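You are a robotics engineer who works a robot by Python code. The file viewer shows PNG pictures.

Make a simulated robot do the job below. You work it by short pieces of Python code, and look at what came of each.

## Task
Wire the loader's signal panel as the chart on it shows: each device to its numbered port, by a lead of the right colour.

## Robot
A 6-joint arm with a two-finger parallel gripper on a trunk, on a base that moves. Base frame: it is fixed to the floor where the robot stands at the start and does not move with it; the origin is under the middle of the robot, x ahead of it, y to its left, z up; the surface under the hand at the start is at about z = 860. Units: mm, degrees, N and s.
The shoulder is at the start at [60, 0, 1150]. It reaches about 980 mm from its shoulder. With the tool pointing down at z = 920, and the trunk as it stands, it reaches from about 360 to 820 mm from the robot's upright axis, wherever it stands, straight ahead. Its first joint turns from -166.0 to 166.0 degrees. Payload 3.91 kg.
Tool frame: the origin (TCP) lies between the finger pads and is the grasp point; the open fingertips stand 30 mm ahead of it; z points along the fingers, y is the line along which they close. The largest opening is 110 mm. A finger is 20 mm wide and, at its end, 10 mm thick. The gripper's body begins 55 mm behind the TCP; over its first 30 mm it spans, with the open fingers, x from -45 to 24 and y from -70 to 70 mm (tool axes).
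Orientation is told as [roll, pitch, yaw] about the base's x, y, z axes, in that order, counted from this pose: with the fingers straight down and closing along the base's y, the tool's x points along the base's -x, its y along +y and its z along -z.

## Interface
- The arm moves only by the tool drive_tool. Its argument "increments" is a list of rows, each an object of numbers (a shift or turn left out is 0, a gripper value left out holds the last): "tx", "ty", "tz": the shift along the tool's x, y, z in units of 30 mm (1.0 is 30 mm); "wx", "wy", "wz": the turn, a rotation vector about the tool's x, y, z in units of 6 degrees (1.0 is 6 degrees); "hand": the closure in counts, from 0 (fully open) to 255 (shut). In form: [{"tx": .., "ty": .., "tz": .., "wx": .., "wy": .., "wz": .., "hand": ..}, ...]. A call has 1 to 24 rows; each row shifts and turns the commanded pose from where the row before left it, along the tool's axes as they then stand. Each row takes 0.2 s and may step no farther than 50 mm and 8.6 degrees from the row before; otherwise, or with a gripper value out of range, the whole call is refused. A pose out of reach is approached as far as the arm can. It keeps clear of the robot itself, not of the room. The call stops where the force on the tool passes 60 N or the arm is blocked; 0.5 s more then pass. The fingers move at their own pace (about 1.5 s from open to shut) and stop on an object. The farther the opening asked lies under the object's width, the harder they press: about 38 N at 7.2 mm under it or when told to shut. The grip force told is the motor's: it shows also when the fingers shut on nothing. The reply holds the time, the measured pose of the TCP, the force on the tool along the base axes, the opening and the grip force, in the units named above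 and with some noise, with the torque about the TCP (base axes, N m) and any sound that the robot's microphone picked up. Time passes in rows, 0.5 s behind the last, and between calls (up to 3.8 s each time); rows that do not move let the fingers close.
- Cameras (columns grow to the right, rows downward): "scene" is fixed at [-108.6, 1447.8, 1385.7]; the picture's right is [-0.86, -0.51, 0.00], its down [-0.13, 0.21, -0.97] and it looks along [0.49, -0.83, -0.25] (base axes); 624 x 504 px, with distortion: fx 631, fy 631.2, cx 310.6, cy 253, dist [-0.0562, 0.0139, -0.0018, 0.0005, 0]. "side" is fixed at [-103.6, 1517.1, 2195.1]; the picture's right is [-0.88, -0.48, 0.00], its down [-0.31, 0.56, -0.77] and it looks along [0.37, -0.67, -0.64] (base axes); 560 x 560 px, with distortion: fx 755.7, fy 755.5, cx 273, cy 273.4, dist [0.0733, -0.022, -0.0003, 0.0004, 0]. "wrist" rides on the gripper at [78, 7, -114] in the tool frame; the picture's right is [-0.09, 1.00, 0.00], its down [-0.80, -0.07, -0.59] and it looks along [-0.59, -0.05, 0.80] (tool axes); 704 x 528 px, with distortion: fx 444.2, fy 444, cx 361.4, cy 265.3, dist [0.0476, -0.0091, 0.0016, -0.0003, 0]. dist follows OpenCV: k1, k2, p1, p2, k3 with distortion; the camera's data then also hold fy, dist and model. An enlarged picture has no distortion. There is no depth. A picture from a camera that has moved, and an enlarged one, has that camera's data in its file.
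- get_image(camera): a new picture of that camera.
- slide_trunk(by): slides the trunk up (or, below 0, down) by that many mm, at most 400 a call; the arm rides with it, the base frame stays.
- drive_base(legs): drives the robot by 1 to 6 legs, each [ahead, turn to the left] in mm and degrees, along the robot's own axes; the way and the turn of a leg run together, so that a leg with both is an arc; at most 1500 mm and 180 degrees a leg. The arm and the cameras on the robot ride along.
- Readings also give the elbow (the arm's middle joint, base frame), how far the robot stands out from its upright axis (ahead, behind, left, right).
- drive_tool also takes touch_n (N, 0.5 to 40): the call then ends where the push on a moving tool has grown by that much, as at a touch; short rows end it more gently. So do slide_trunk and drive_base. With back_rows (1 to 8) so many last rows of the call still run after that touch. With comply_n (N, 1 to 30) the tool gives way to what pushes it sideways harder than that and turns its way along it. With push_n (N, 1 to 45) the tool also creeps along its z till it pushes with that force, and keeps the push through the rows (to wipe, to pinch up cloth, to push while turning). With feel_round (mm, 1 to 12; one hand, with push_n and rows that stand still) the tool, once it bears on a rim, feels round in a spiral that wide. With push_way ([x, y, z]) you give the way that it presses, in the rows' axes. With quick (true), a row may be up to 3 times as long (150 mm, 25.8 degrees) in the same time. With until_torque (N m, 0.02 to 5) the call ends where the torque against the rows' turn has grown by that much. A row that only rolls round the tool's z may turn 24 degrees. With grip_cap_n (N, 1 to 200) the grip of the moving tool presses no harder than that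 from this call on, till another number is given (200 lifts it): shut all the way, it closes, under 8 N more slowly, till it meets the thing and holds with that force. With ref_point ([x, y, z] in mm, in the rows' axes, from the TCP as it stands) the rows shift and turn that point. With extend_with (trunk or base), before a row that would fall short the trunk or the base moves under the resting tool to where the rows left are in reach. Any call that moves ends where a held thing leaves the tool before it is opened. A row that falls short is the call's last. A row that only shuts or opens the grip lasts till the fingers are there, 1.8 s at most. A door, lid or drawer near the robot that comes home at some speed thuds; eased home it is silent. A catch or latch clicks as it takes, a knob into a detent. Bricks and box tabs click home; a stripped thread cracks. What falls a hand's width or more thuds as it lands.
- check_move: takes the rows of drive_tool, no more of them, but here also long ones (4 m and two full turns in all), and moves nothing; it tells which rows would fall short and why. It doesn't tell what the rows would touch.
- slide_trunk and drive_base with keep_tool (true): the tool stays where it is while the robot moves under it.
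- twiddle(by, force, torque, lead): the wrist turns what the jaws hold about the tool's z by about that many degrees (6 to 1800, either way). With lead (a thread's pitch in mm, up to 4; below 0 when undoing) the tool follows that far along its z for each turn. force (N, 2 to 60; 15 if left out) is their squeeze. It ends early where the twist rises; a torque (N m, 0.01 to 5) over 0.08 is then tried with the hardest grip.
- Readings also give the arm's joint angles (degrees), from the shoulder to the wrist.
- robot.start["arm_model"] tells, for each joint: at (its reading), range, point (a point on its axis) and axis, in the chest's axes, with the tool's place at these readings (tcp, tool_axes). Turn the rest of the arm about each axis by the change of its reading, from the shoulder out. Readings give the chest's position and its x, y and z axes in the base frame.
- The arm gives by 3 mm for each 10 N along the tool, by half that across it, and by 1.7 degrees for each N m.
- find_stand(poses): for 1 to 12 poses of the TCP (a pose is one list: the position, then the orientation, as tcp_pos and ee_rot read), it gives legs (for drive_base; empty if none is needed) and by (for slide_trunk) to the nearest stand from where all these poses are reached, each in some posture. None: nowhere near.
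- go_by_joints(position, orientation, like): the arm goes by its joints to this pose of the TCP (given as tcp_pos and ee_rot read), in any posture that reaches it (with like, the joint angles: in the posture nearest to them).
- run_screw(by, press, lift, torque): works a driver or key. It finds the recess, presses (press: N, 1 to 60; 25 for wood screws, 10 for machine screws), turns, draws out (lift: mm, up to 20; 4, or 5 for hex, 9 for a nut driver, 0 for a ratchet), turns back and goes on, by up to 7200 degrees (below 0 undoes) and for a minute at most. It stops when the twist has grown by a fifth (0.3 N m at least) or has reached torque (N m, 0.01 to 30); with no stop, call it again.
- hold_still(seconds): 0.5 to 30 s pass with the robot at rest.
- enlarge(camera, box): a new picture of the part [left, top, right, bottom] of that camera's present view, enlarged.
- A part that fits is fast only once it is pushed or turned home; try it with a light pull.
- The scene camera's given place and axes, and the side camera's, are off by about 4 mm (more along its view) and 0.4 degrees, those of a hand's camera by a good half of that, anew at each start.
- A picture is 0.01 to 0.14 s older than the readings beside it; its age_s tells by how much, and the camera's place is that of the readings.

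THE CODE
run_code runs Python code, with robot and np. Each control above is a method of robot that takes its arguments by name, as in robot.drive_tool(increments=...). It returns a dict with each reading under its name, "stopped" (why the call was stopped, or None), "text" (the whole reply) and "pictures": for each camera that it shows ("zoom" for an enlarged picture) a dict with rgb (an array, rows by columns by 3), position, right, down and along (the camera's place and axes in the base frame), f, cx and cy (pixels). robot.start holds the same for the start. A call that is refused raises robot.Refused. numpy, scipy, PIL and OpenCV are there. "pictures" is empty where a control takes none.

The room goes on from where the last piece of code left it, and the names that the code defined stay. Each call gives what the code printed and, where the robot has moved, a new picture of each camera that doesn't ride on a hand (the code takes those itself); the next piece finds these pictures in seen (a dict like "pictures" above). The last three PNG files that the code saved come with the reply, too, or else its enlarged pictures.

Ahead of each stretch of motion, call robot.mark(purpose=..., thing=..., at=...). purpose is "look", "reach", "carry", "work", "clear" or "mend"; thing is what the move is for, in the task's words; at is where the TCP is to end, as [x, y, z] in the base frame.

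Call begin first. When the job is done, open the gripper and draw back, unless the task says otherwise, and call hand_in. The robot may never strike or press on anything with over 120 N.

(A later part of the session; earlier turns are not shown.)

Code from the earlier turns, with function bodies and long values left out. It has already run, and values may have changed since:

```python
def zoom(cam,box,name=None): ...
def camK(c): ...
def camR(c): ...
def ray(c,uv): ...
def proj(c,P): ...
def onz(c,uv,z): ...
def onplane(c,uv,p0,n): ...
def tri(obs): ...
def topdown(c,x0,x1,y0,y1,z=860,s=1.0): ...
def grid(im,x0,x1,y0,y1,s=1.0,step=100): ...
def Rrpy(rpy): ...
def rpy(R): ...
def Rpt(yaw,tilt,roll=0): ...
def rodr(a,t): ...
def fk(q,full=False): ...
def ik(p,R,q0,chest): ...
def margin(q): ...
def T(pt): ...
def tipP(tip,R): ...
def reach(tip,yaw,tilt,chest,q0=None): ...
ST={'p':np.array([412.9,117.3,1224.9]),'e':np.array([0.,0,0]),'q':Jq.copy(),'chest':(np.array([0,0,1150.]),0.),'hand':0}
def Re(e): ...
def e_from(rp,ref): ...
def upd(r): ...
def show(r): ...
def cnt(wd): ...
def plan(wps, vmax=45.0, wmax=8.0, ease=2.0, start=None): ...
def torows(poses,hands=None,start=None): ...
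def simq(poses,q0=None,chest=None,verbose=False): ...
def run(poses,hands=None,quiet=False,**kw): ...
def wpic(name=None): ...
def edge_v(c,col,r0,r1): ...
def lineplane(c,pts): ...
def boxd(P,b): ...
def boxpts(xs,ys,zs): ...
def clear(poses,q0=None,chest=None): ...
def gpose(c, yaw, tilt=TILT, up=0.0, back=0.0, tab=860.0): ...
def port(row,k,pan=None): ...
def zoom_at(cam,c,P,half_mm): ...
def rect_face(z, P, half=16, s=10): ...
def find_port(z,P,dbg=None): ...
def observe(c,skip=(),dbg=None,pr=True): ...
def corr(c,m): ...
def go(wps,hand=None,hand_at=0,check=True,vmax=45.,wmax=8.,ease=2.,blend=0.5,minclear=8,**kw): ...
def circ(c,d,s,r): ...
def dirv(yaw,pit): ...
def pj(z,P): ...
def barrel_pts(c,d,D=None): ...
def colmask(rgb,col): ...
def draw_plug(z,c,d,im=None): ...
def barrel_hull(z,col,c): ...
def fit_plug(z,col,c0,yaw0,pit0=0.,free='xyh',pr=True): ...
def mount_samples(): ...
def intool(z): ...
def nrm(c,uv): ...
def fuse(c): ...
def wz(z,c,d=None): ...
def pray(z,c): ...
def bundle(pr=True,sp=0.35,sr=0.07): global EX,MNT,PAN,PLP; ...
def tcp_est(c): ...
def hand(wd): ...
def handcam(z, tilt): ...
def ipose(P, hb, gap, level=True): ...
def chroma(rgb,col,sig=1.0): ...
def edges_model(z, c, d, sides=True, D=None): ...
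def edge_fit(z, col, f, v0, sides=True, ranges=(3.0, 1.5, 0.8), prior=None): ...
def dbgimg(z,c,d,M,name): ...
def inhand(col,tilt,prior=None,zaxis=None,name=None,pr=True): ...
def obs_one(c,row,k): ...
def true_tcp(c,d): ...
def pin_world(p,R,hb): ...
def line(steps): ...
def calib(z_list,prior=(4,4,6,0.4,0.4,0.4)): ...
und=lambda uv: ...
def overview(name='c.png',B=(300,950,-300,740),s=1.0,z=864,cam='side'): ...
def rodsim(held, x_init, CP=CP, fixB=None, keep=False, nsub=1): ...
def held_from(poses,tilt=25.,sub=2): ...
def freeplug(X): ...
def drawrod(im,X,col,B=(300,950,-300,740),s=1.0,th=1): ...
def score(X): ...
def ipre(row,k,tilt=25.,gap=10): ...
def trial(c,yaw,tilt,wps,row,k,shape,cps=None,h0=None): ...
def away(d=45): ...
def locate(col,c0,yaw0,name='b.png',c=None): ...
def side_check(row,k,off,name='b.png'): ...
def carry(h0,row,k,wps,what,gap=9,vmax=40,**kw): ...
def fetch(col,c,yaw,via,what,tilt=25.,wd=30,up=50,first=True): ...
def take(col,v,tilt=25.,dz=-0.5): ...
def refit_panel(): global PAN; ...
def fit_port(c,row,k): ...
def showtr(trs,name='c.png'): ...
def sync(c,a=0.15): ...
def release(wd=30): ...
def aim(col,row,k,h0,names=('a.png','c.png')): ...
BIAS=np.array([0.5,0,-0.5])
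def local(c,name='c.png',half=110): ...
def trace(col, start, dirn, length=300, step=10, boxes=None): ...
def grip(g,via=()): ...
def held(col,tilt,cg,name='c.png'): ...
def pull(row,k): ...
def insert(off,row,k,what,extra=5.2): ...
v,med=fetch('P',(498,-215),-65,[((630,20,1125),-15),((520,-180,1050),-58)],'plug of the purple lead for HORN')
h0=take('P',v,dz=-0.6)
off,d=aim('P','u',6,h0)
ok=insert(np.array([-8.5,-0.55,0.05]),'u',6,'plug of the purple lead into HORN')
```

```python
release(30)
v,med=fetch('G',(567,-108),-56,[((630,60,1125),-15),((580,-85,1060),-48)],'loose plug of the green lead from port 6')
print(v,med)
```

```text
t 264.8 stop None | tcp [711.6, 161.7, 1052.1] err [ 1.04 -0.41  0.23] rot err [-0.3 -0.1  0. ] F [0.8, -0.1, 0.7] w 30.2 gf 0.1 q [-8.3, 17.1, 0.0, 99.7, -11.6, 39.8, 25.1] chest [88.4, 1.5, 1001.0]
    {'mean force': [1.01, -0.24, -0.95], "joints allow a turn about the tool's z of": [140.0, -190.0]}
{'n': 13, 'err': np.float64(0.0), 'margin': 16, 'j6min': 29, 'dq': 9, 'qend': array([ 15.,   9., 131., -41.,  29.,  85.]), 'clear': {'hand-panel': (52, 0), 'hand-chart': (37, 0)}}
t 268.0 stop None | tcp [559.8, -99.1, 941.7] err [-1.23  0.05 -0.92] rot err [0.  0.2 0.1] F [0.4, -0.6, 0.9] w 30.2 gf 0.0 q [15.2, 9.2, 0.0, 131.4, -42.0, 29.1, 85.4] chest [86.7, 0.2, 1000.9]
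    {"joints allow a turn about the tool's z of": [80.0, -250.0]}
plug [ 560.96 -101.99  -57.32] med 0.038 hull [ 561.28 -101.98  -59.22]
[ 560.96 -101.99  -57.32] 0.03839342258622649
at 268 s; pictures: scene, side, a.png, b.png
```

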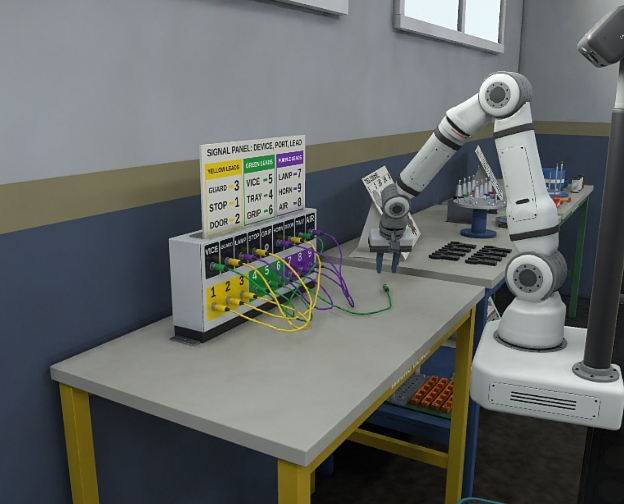

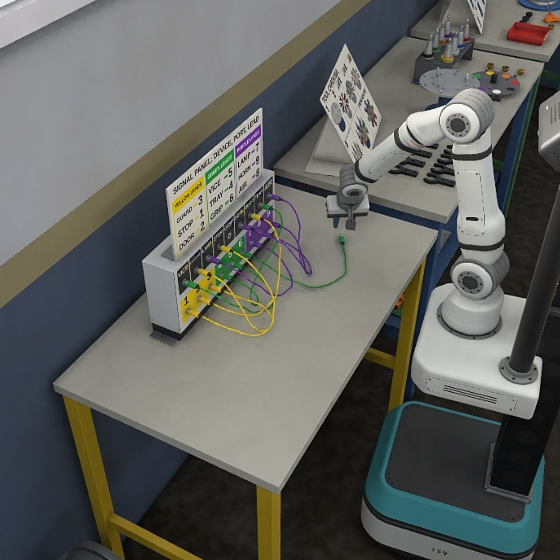

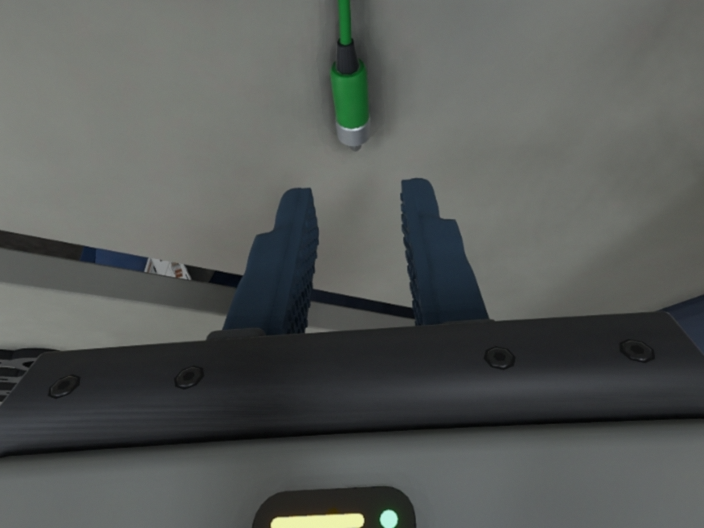

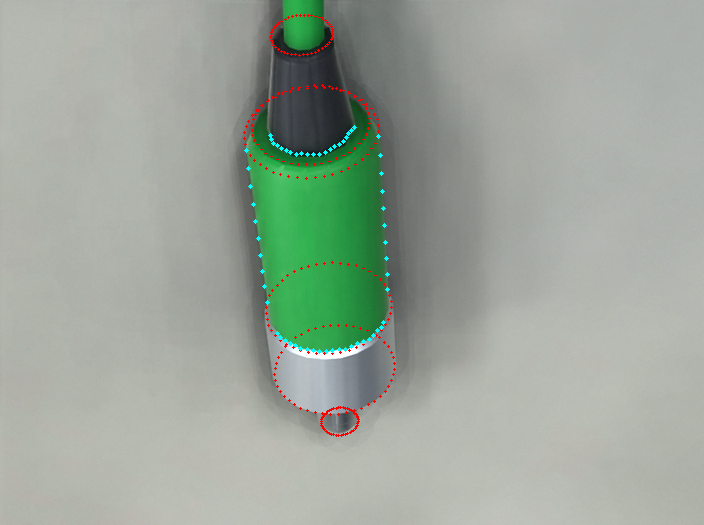

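```python
h0=take('G',v,dz=-0.5)
print(h0)
```

```text
{'n': 5, 'err': np.float64(0.0), 'margin': 13, 'j6min': 24, 'dq': 5, 'qend': array([ 14.,  15., 134., -54.,  24., 101.]), 'clear': {}}
t 269.2 stop None | tcp [555.4, -94.1, 893.9] err [ 0.21 -1.09  1.78] rot err [ 0.02 -0.1   0.1 ] F [-0.8, 0.9, 0.1] w 30.2 gf 0.1 q [14.4, 15.1, 0.0, 134.2, -54.1, 24.2, 101.0] chest [86.8, 0.2, 1000.9]
    {"joints allow a turn about the tool's z of": [70.0, -270.0]}
t 270.0 stop None | tcp [555.5, -94.0, 893.7] err [ 0.31 -0.99  1.58] rot err [ 0.02 -0.1   0.1 ] F [-0.2, 0.2, -0.3] w 12.7 gf 37.6 q [14.4, 15.1, 0.0, 134.2, -54.2, 24.2, 101.1] chest [86.8, 0.2, 1000.9]
    {'mean force': [-0.09, -0.07, 0.11], "joints allow a turn about the tool's z of": [70.0, -270.0]}
in hand [ 11.04  -0.15 -26.35] yaw 1.0 pitch 0.0 med 0.14
{'c': array([ 11.04,  -0.15, -26.35]), 'd': array([1.  , 0.02, 0.  ]), 'h': np.float64(1.0107490179977543), 'p': 0.0, 'med': 0.13722399345718495, 'tilt': 25.0}
at 270 s; pictures: scene, side, c.png
```

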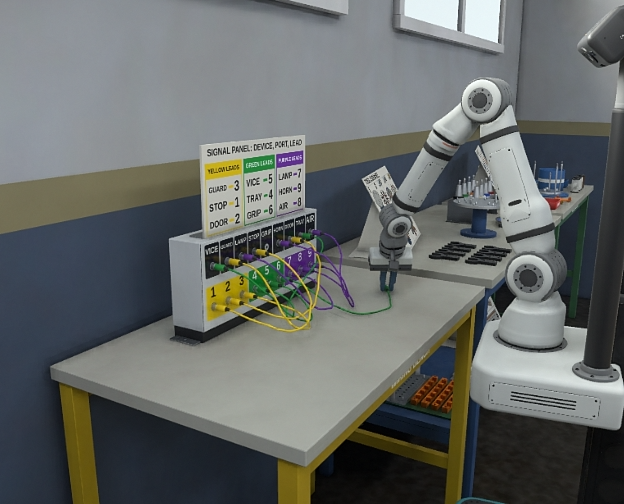

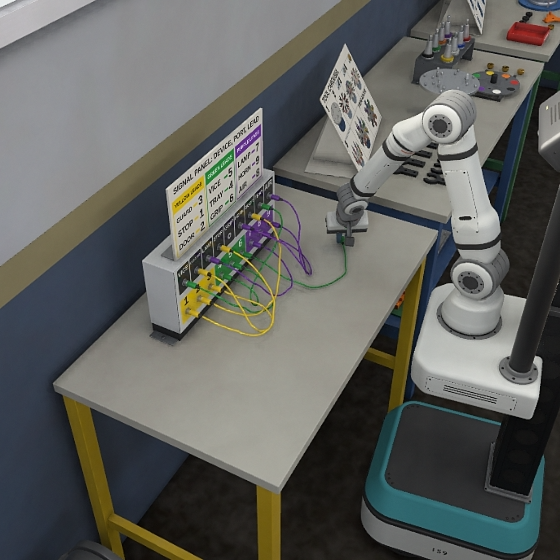

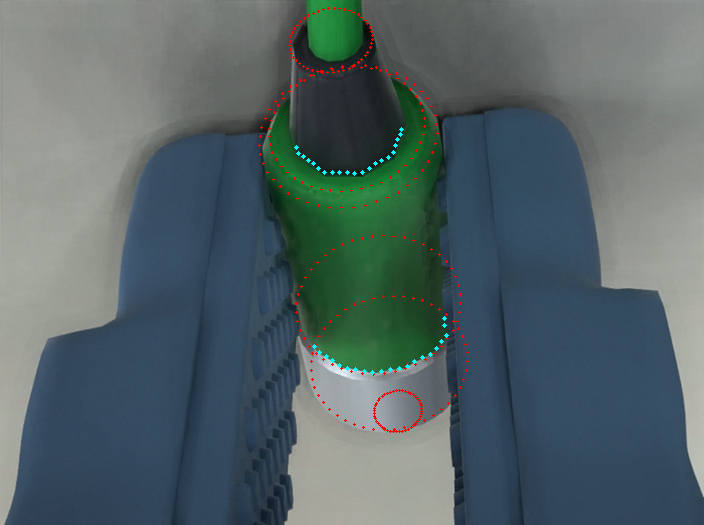

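```python
carry(h0,'u',5,[((545,-65,975),-50),((545,70,1085),-18),((620,195,1105),-2)],'plug of the green lead into GRIP',gap=10,vmax=36)
off,d=aim('G','u',5,h0)
print(off,d)
side_check('u',5,off+BIAS)
```

```text
{'n': 17, 'err': np.float64(0.0), 'margin': 13, 'j6min': 25, 'dq': 9, 'qend': array([-15.,  17., 100., -15.,  41.,  33.]), 'clear': {'hand-panel': (54, 16), 'hand-chart': (54, 16)}}
t 273.9 stop None | tcp [690.6, 212.4, 1053.2] err [-0.03 -0.67 -0.81] rot err [-0.25  0.    0.3 ] F [0.5, -0.2, 0.0] w 12.7 gf 38.1 q [-14.4, 16.9, 0.0, 99.9, -14.6, 41.0, 32.8] chest [87.0, 0.3, 1000.9]
    {"joints allow a turn about the tool's z of": [140.0, -200.0]}
in hand [ 11.06  -0.09 -26.32] yaw 0.1 pitch 0.9 med 0.06
ports seen [(5, [-0.4, -1.6], 0.9)]
pin - port [-8.99 -0.74  0.97] axis yaw -0.1 pitch 0.4 err [ 0.95 -0.09  0.85]
[-8.99 -0.74  0.97] [1.   0.   0.01]
at 274 s; pictures: scene, side, a.png, c.png, b.png
```

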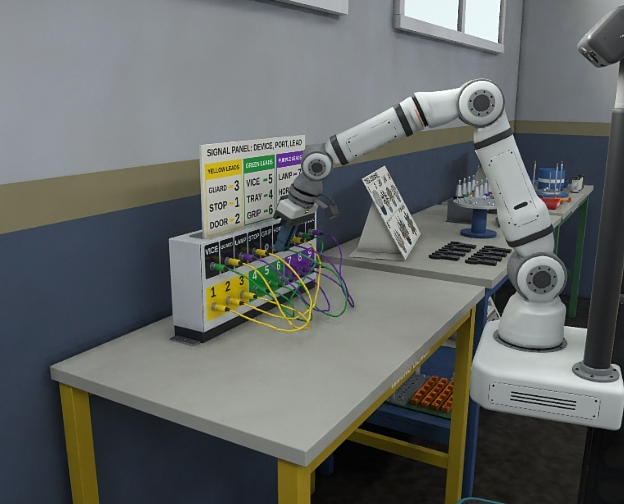

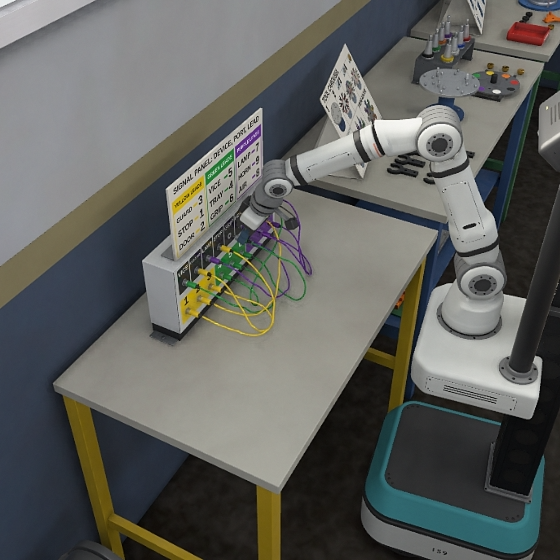

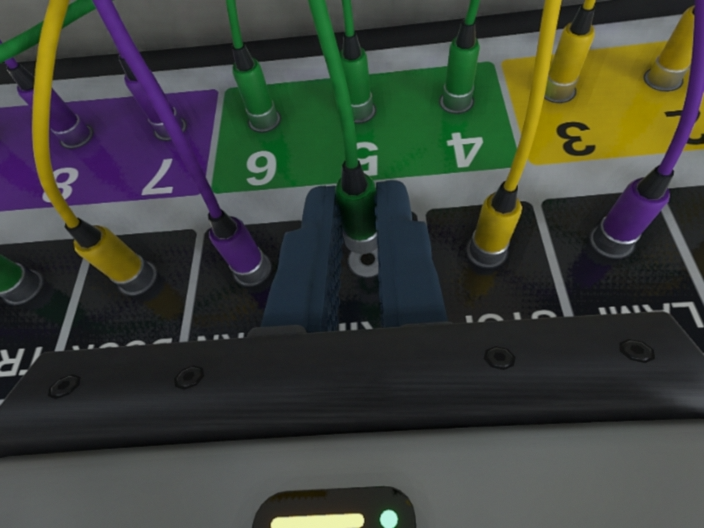

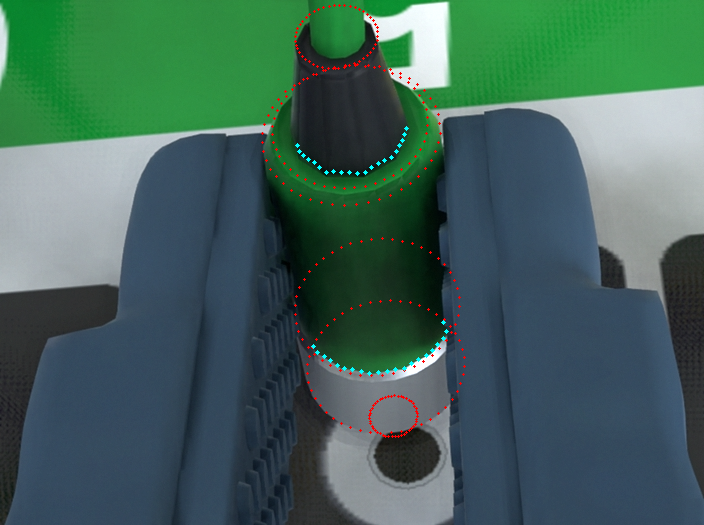

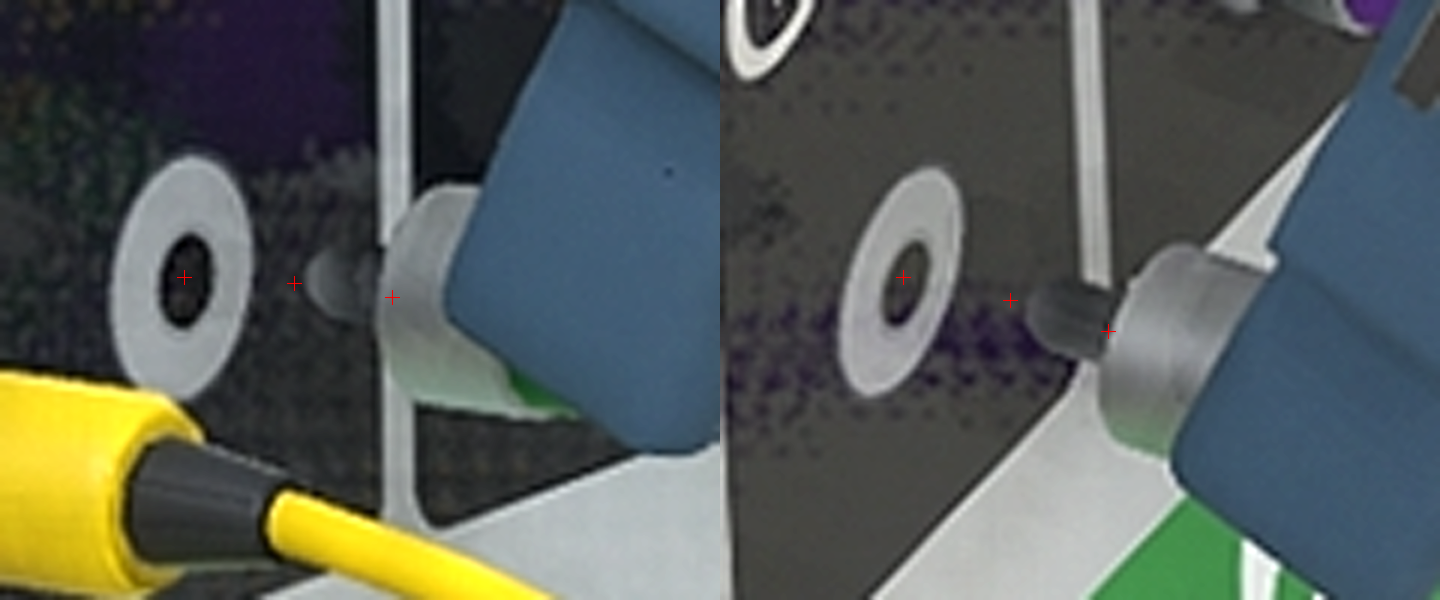

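```python
ok=insert(np.array([-9.4,-0.72,0.9]),'u',5,'plug of the green lead into GRIP')
print(ok)
wpic('a.png')
```

```text
t 276.0 stop None | tcp [713.4, 214.2, 1054.0] err [-2.3   0.52  0.59] rot err [-0.3  -1.    0.04] F [-12.7, -1.7, -2.5] w 12.6 gf 38.1 q [-13.4, 20.1, 0.0, 95.2, -13.2, 43.2, 30.8] chest [87.6, 0.8, 1001.1]
    {'mean force': [-12.17, -1.71, -2.42], "joints allow a turn about the tool's z of": [140.0, -200.0], 'heard': 'snap'}
travel 21.8 of 19.4 heard snap
t 276.9 stop None | tcp [712.4, 213.1, 1054.3] err [ 3.03 -0.55  0.89] rot err [-0.1   0.1   0.14] F [4.2, -0.6, -2.1] w 12.6 gf 38.5 q [-13.6, 19.3, 0.0, 96.5, -14.1, 41.5, 31.5] chest [89.2, 0.7, 1000.4]
    {'mean force': [3.89, -0.25, -2.35], "joints allow a turn about the tool's z of": [140.0, -200.0]}
pull 3.9 N, gave 1.0 mm
True
at 277 s; pictures: scene, side, a.png
```

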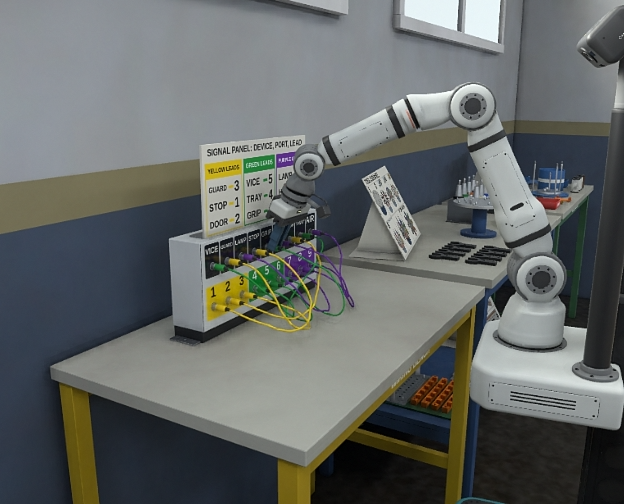

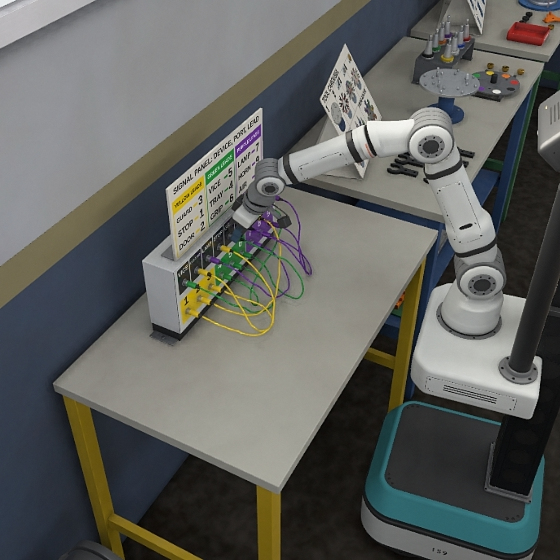

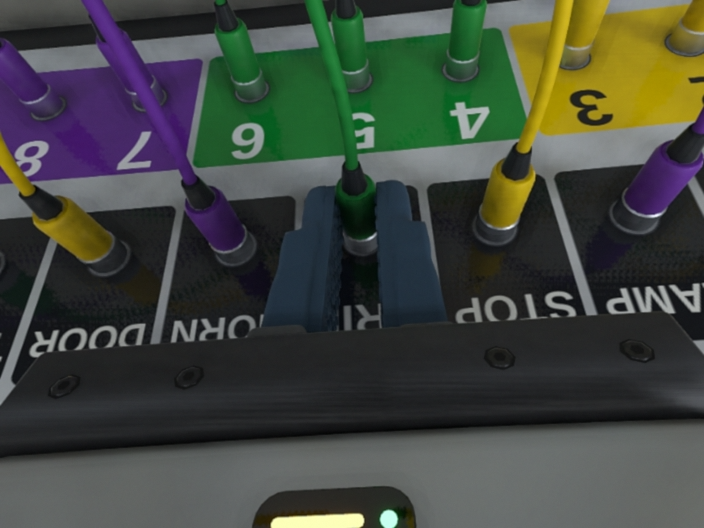

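```python
import inspect
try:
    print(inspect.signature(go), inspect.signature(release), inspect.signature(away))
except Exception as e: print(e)
release(30)
robot.mark(purpose='clear',thing='the wired signal panel',at=[540,190,1180])
go([away(45),((540,190,1180),(0,22,0))],hand=0,hand_at=3)
zoom('scene',[190,130,370,340],'a.png')
zoom('side',[150,170,330,350],'b.png')
wpic('c.png')
```

```text
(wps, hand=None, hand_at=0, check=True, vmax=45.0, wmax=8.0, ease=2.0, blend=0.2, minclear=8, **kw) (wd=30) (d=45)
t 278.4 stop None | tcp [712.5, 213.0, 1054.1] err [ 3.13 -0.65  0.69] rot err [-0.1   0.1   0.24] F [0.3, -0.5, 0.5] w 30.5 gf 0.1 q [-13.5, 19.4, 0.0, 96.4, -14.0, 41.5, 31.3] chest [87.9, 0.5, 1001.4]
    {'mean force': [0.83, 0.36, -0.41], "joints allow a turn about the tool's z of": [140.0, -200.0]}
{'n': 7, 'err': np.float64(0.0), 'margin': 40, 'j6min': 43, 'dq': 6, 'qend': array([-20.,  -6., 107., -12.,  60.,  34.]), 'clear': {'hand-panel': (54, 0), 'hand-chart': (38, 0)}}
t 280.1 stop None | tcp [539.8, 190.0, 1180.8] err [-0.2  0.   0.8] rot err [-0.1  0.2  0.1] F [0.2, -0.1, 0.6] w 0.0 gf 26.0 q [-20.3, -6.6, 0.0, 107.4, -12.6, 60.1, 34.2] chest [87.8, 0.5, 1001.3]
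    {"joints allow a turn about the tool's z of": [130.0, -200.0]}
at 280 s; pictures: scene, side, a.png, b.png, c.png
```

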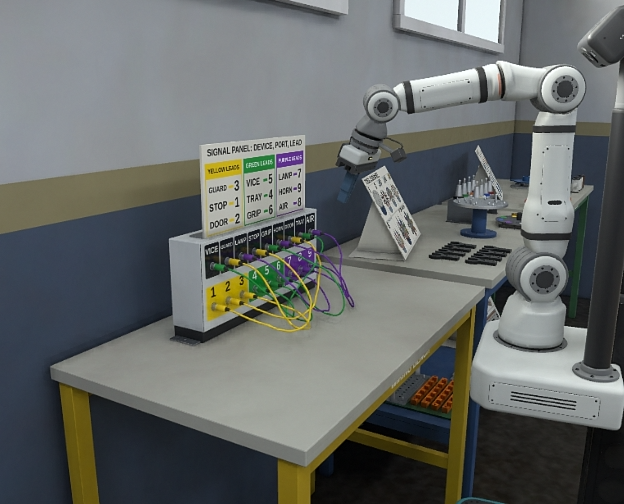

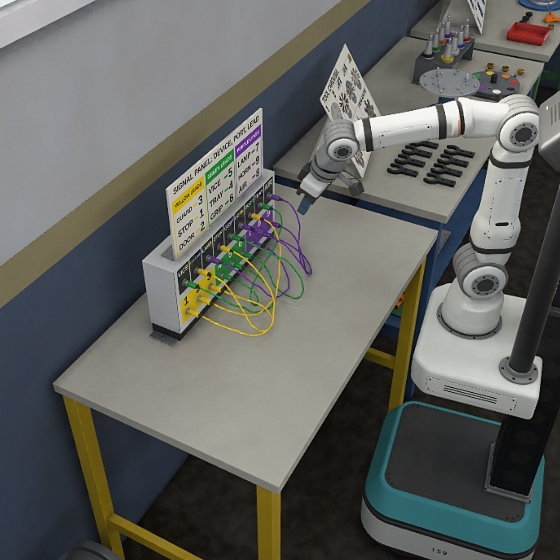

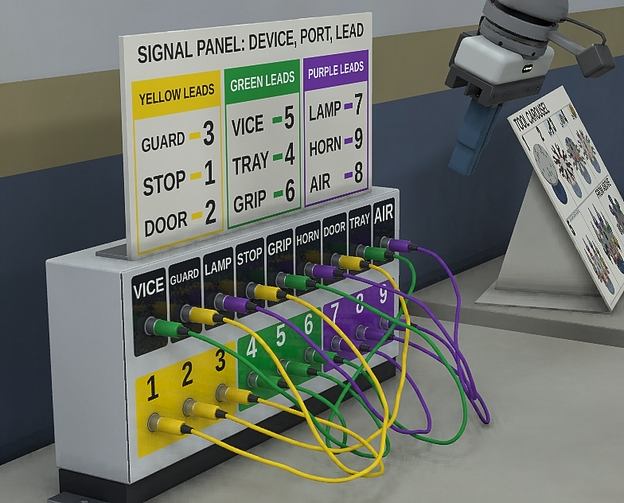

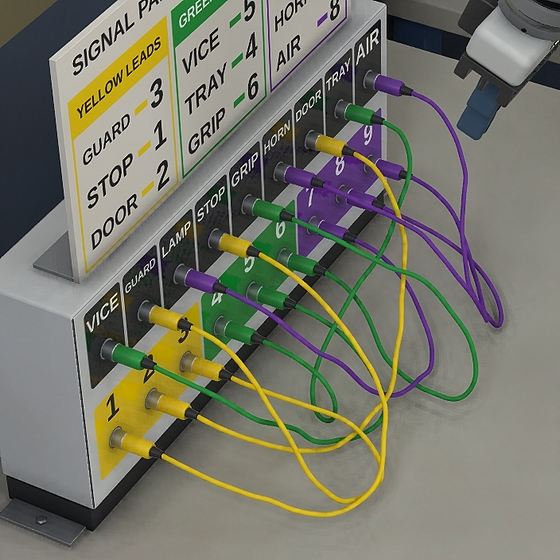

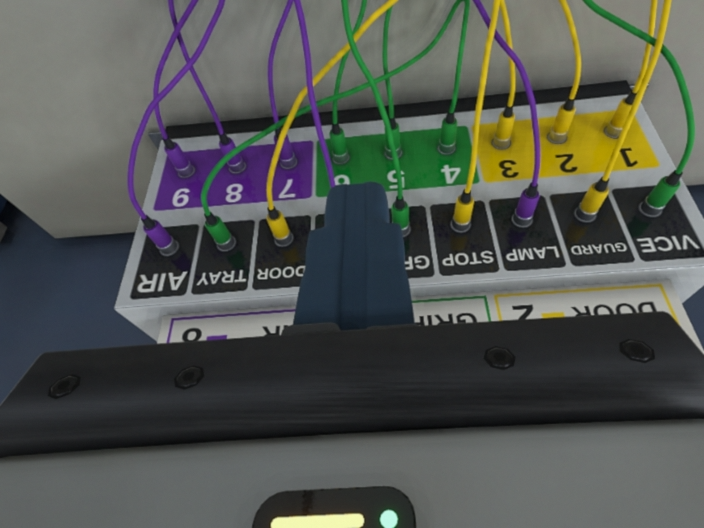

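```python
robot.mark(purpose='clear',thing='the wired signal panel',at=[540,190,1180])
r=robot.drive_tool(increments=[{'hand':0}])
print(r['text'])
zoom('scene',[203,235,278,325],'a.png')
zoom('scene',[255,215,330,295],'b.png')
wpic('c.png')
```

```text
t: 281.9
tcp_pos: [540.9, 191.0, 1180.2]
ee_rot: [-0.1, -22.1, 0.0]
ft_force: [0.2, -0.9, -1.2]
mean force: [0.05, 0.11, 0.14]
wrist_torque: [-0.03, -0.04, 0.01]
width: 109.9
gripper_force: 0.0
joint angles: [-20.3, -6.3, 0.0, 107.1, -12.5, 60.4, 34.1]
elbow: [141.9, 10.5, 1403.5]
joints allow a turn about the tool's z of: [130.0, -200.0]
trunk travel left (down, up): [-426.0, 184.0]
robot x, y, heading: [88.3, -0.3, 9.2]
stands out: [508.0, 260.0, 263.0, 263.0]
chest position: [87.9, 0.5, 1001.4]
chest axes: [[0.9867, 0.1625, 0.0], [-0.1625, 0.9867, 0.0], [0.0, 0.0, 1.0]]
at 282 s; pictures: scene, side, a.png, b.png, c.png
```

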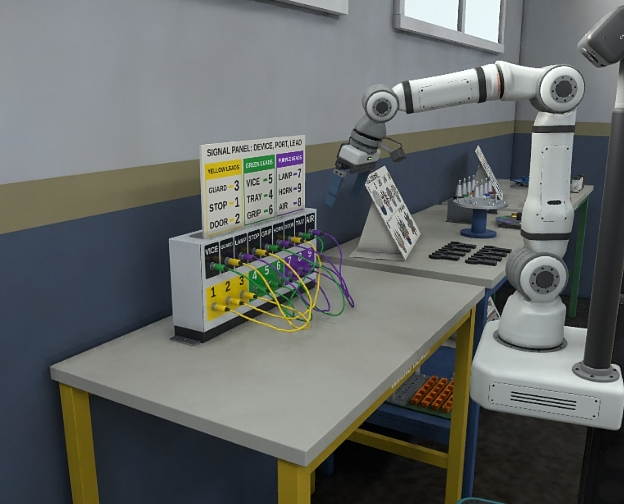

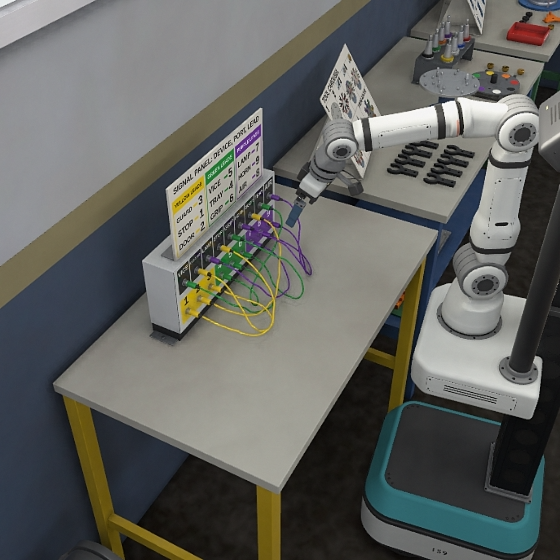

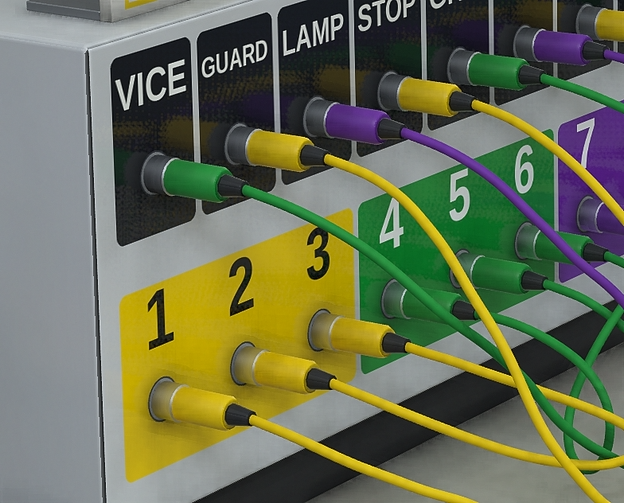

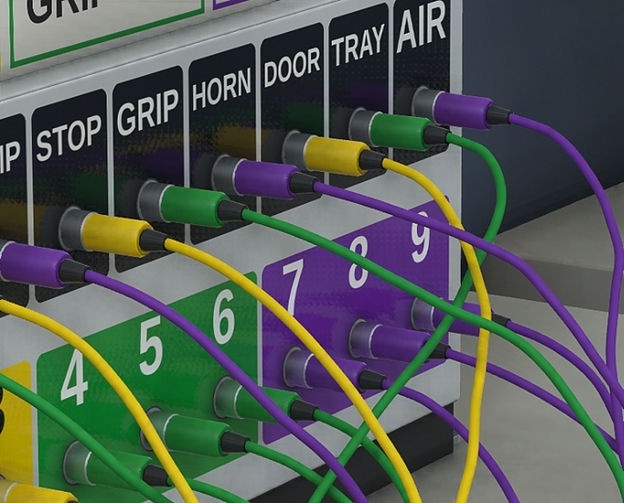

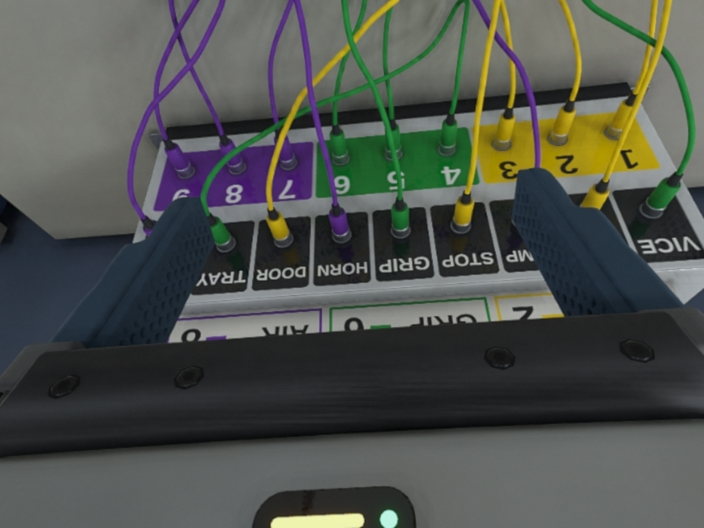

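```python
zoom('side',[245,190,325,285],'a.png')
zoom('side',[180,245,290,345],'b.png')
from PIL import Image
s0=robot.start['pictures']
n1=robot.get_image(camera='side')['pictures']['side']['rgb']
n2=robot.get_image(camera='scene')['pictures']['scene']['rgb']
top=np.concatenate([s0['side']['rgb'],n1],1)
bot=np.concatenate([s0['scene']['rgb'],n2],1)
W=max(top.shape[1],bot.shape[1])
pad=lambda a:np.pad(a,((0,0),(0,W-a.shape[1]),(0,0)))
Image.fromarray(np.concatenate([pad(top),pad(bot)],0).astype(np.uint8)).save('c.png')
```

```text
at 282 s; pictures: a.png, b.png, c.png
```

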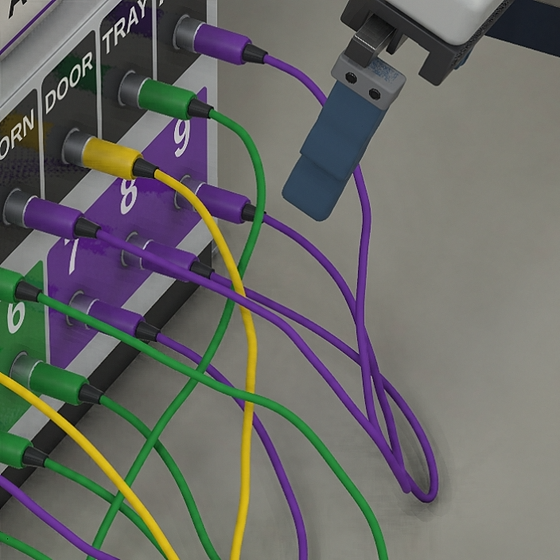

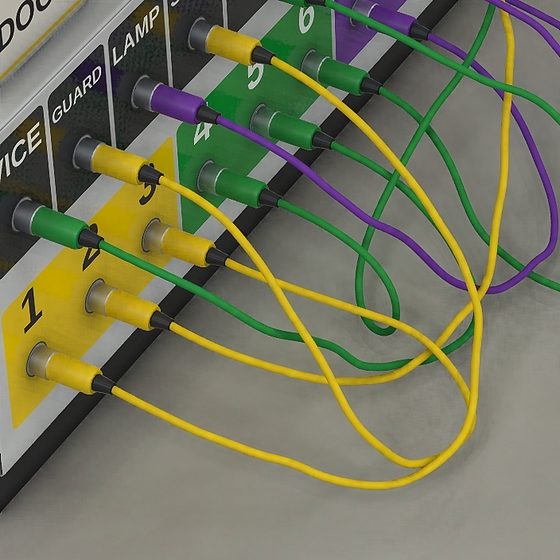

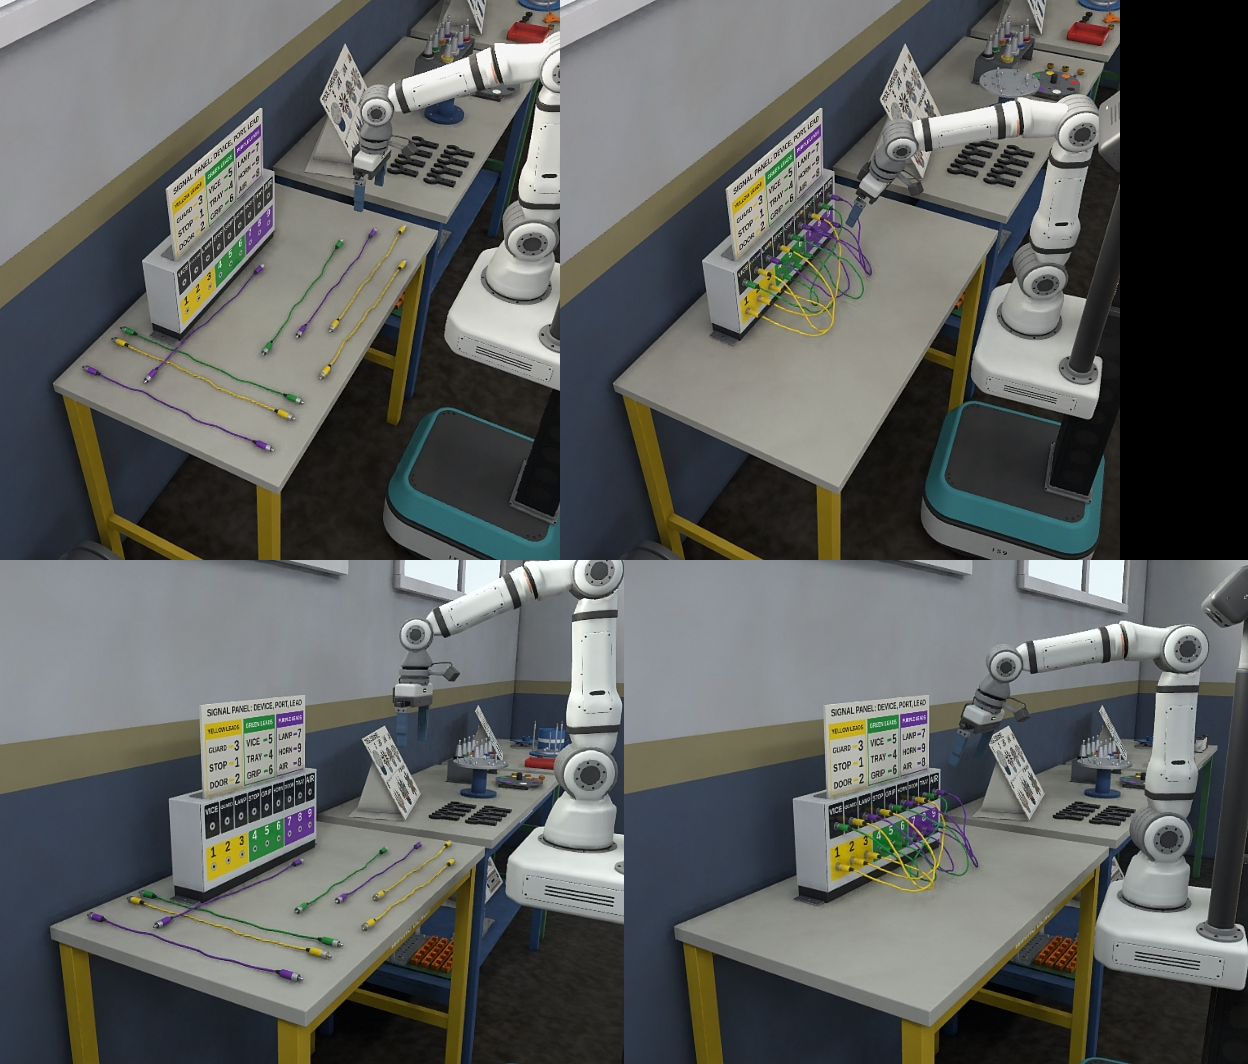

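Request:
hand_in()

```text
Handed in.
```

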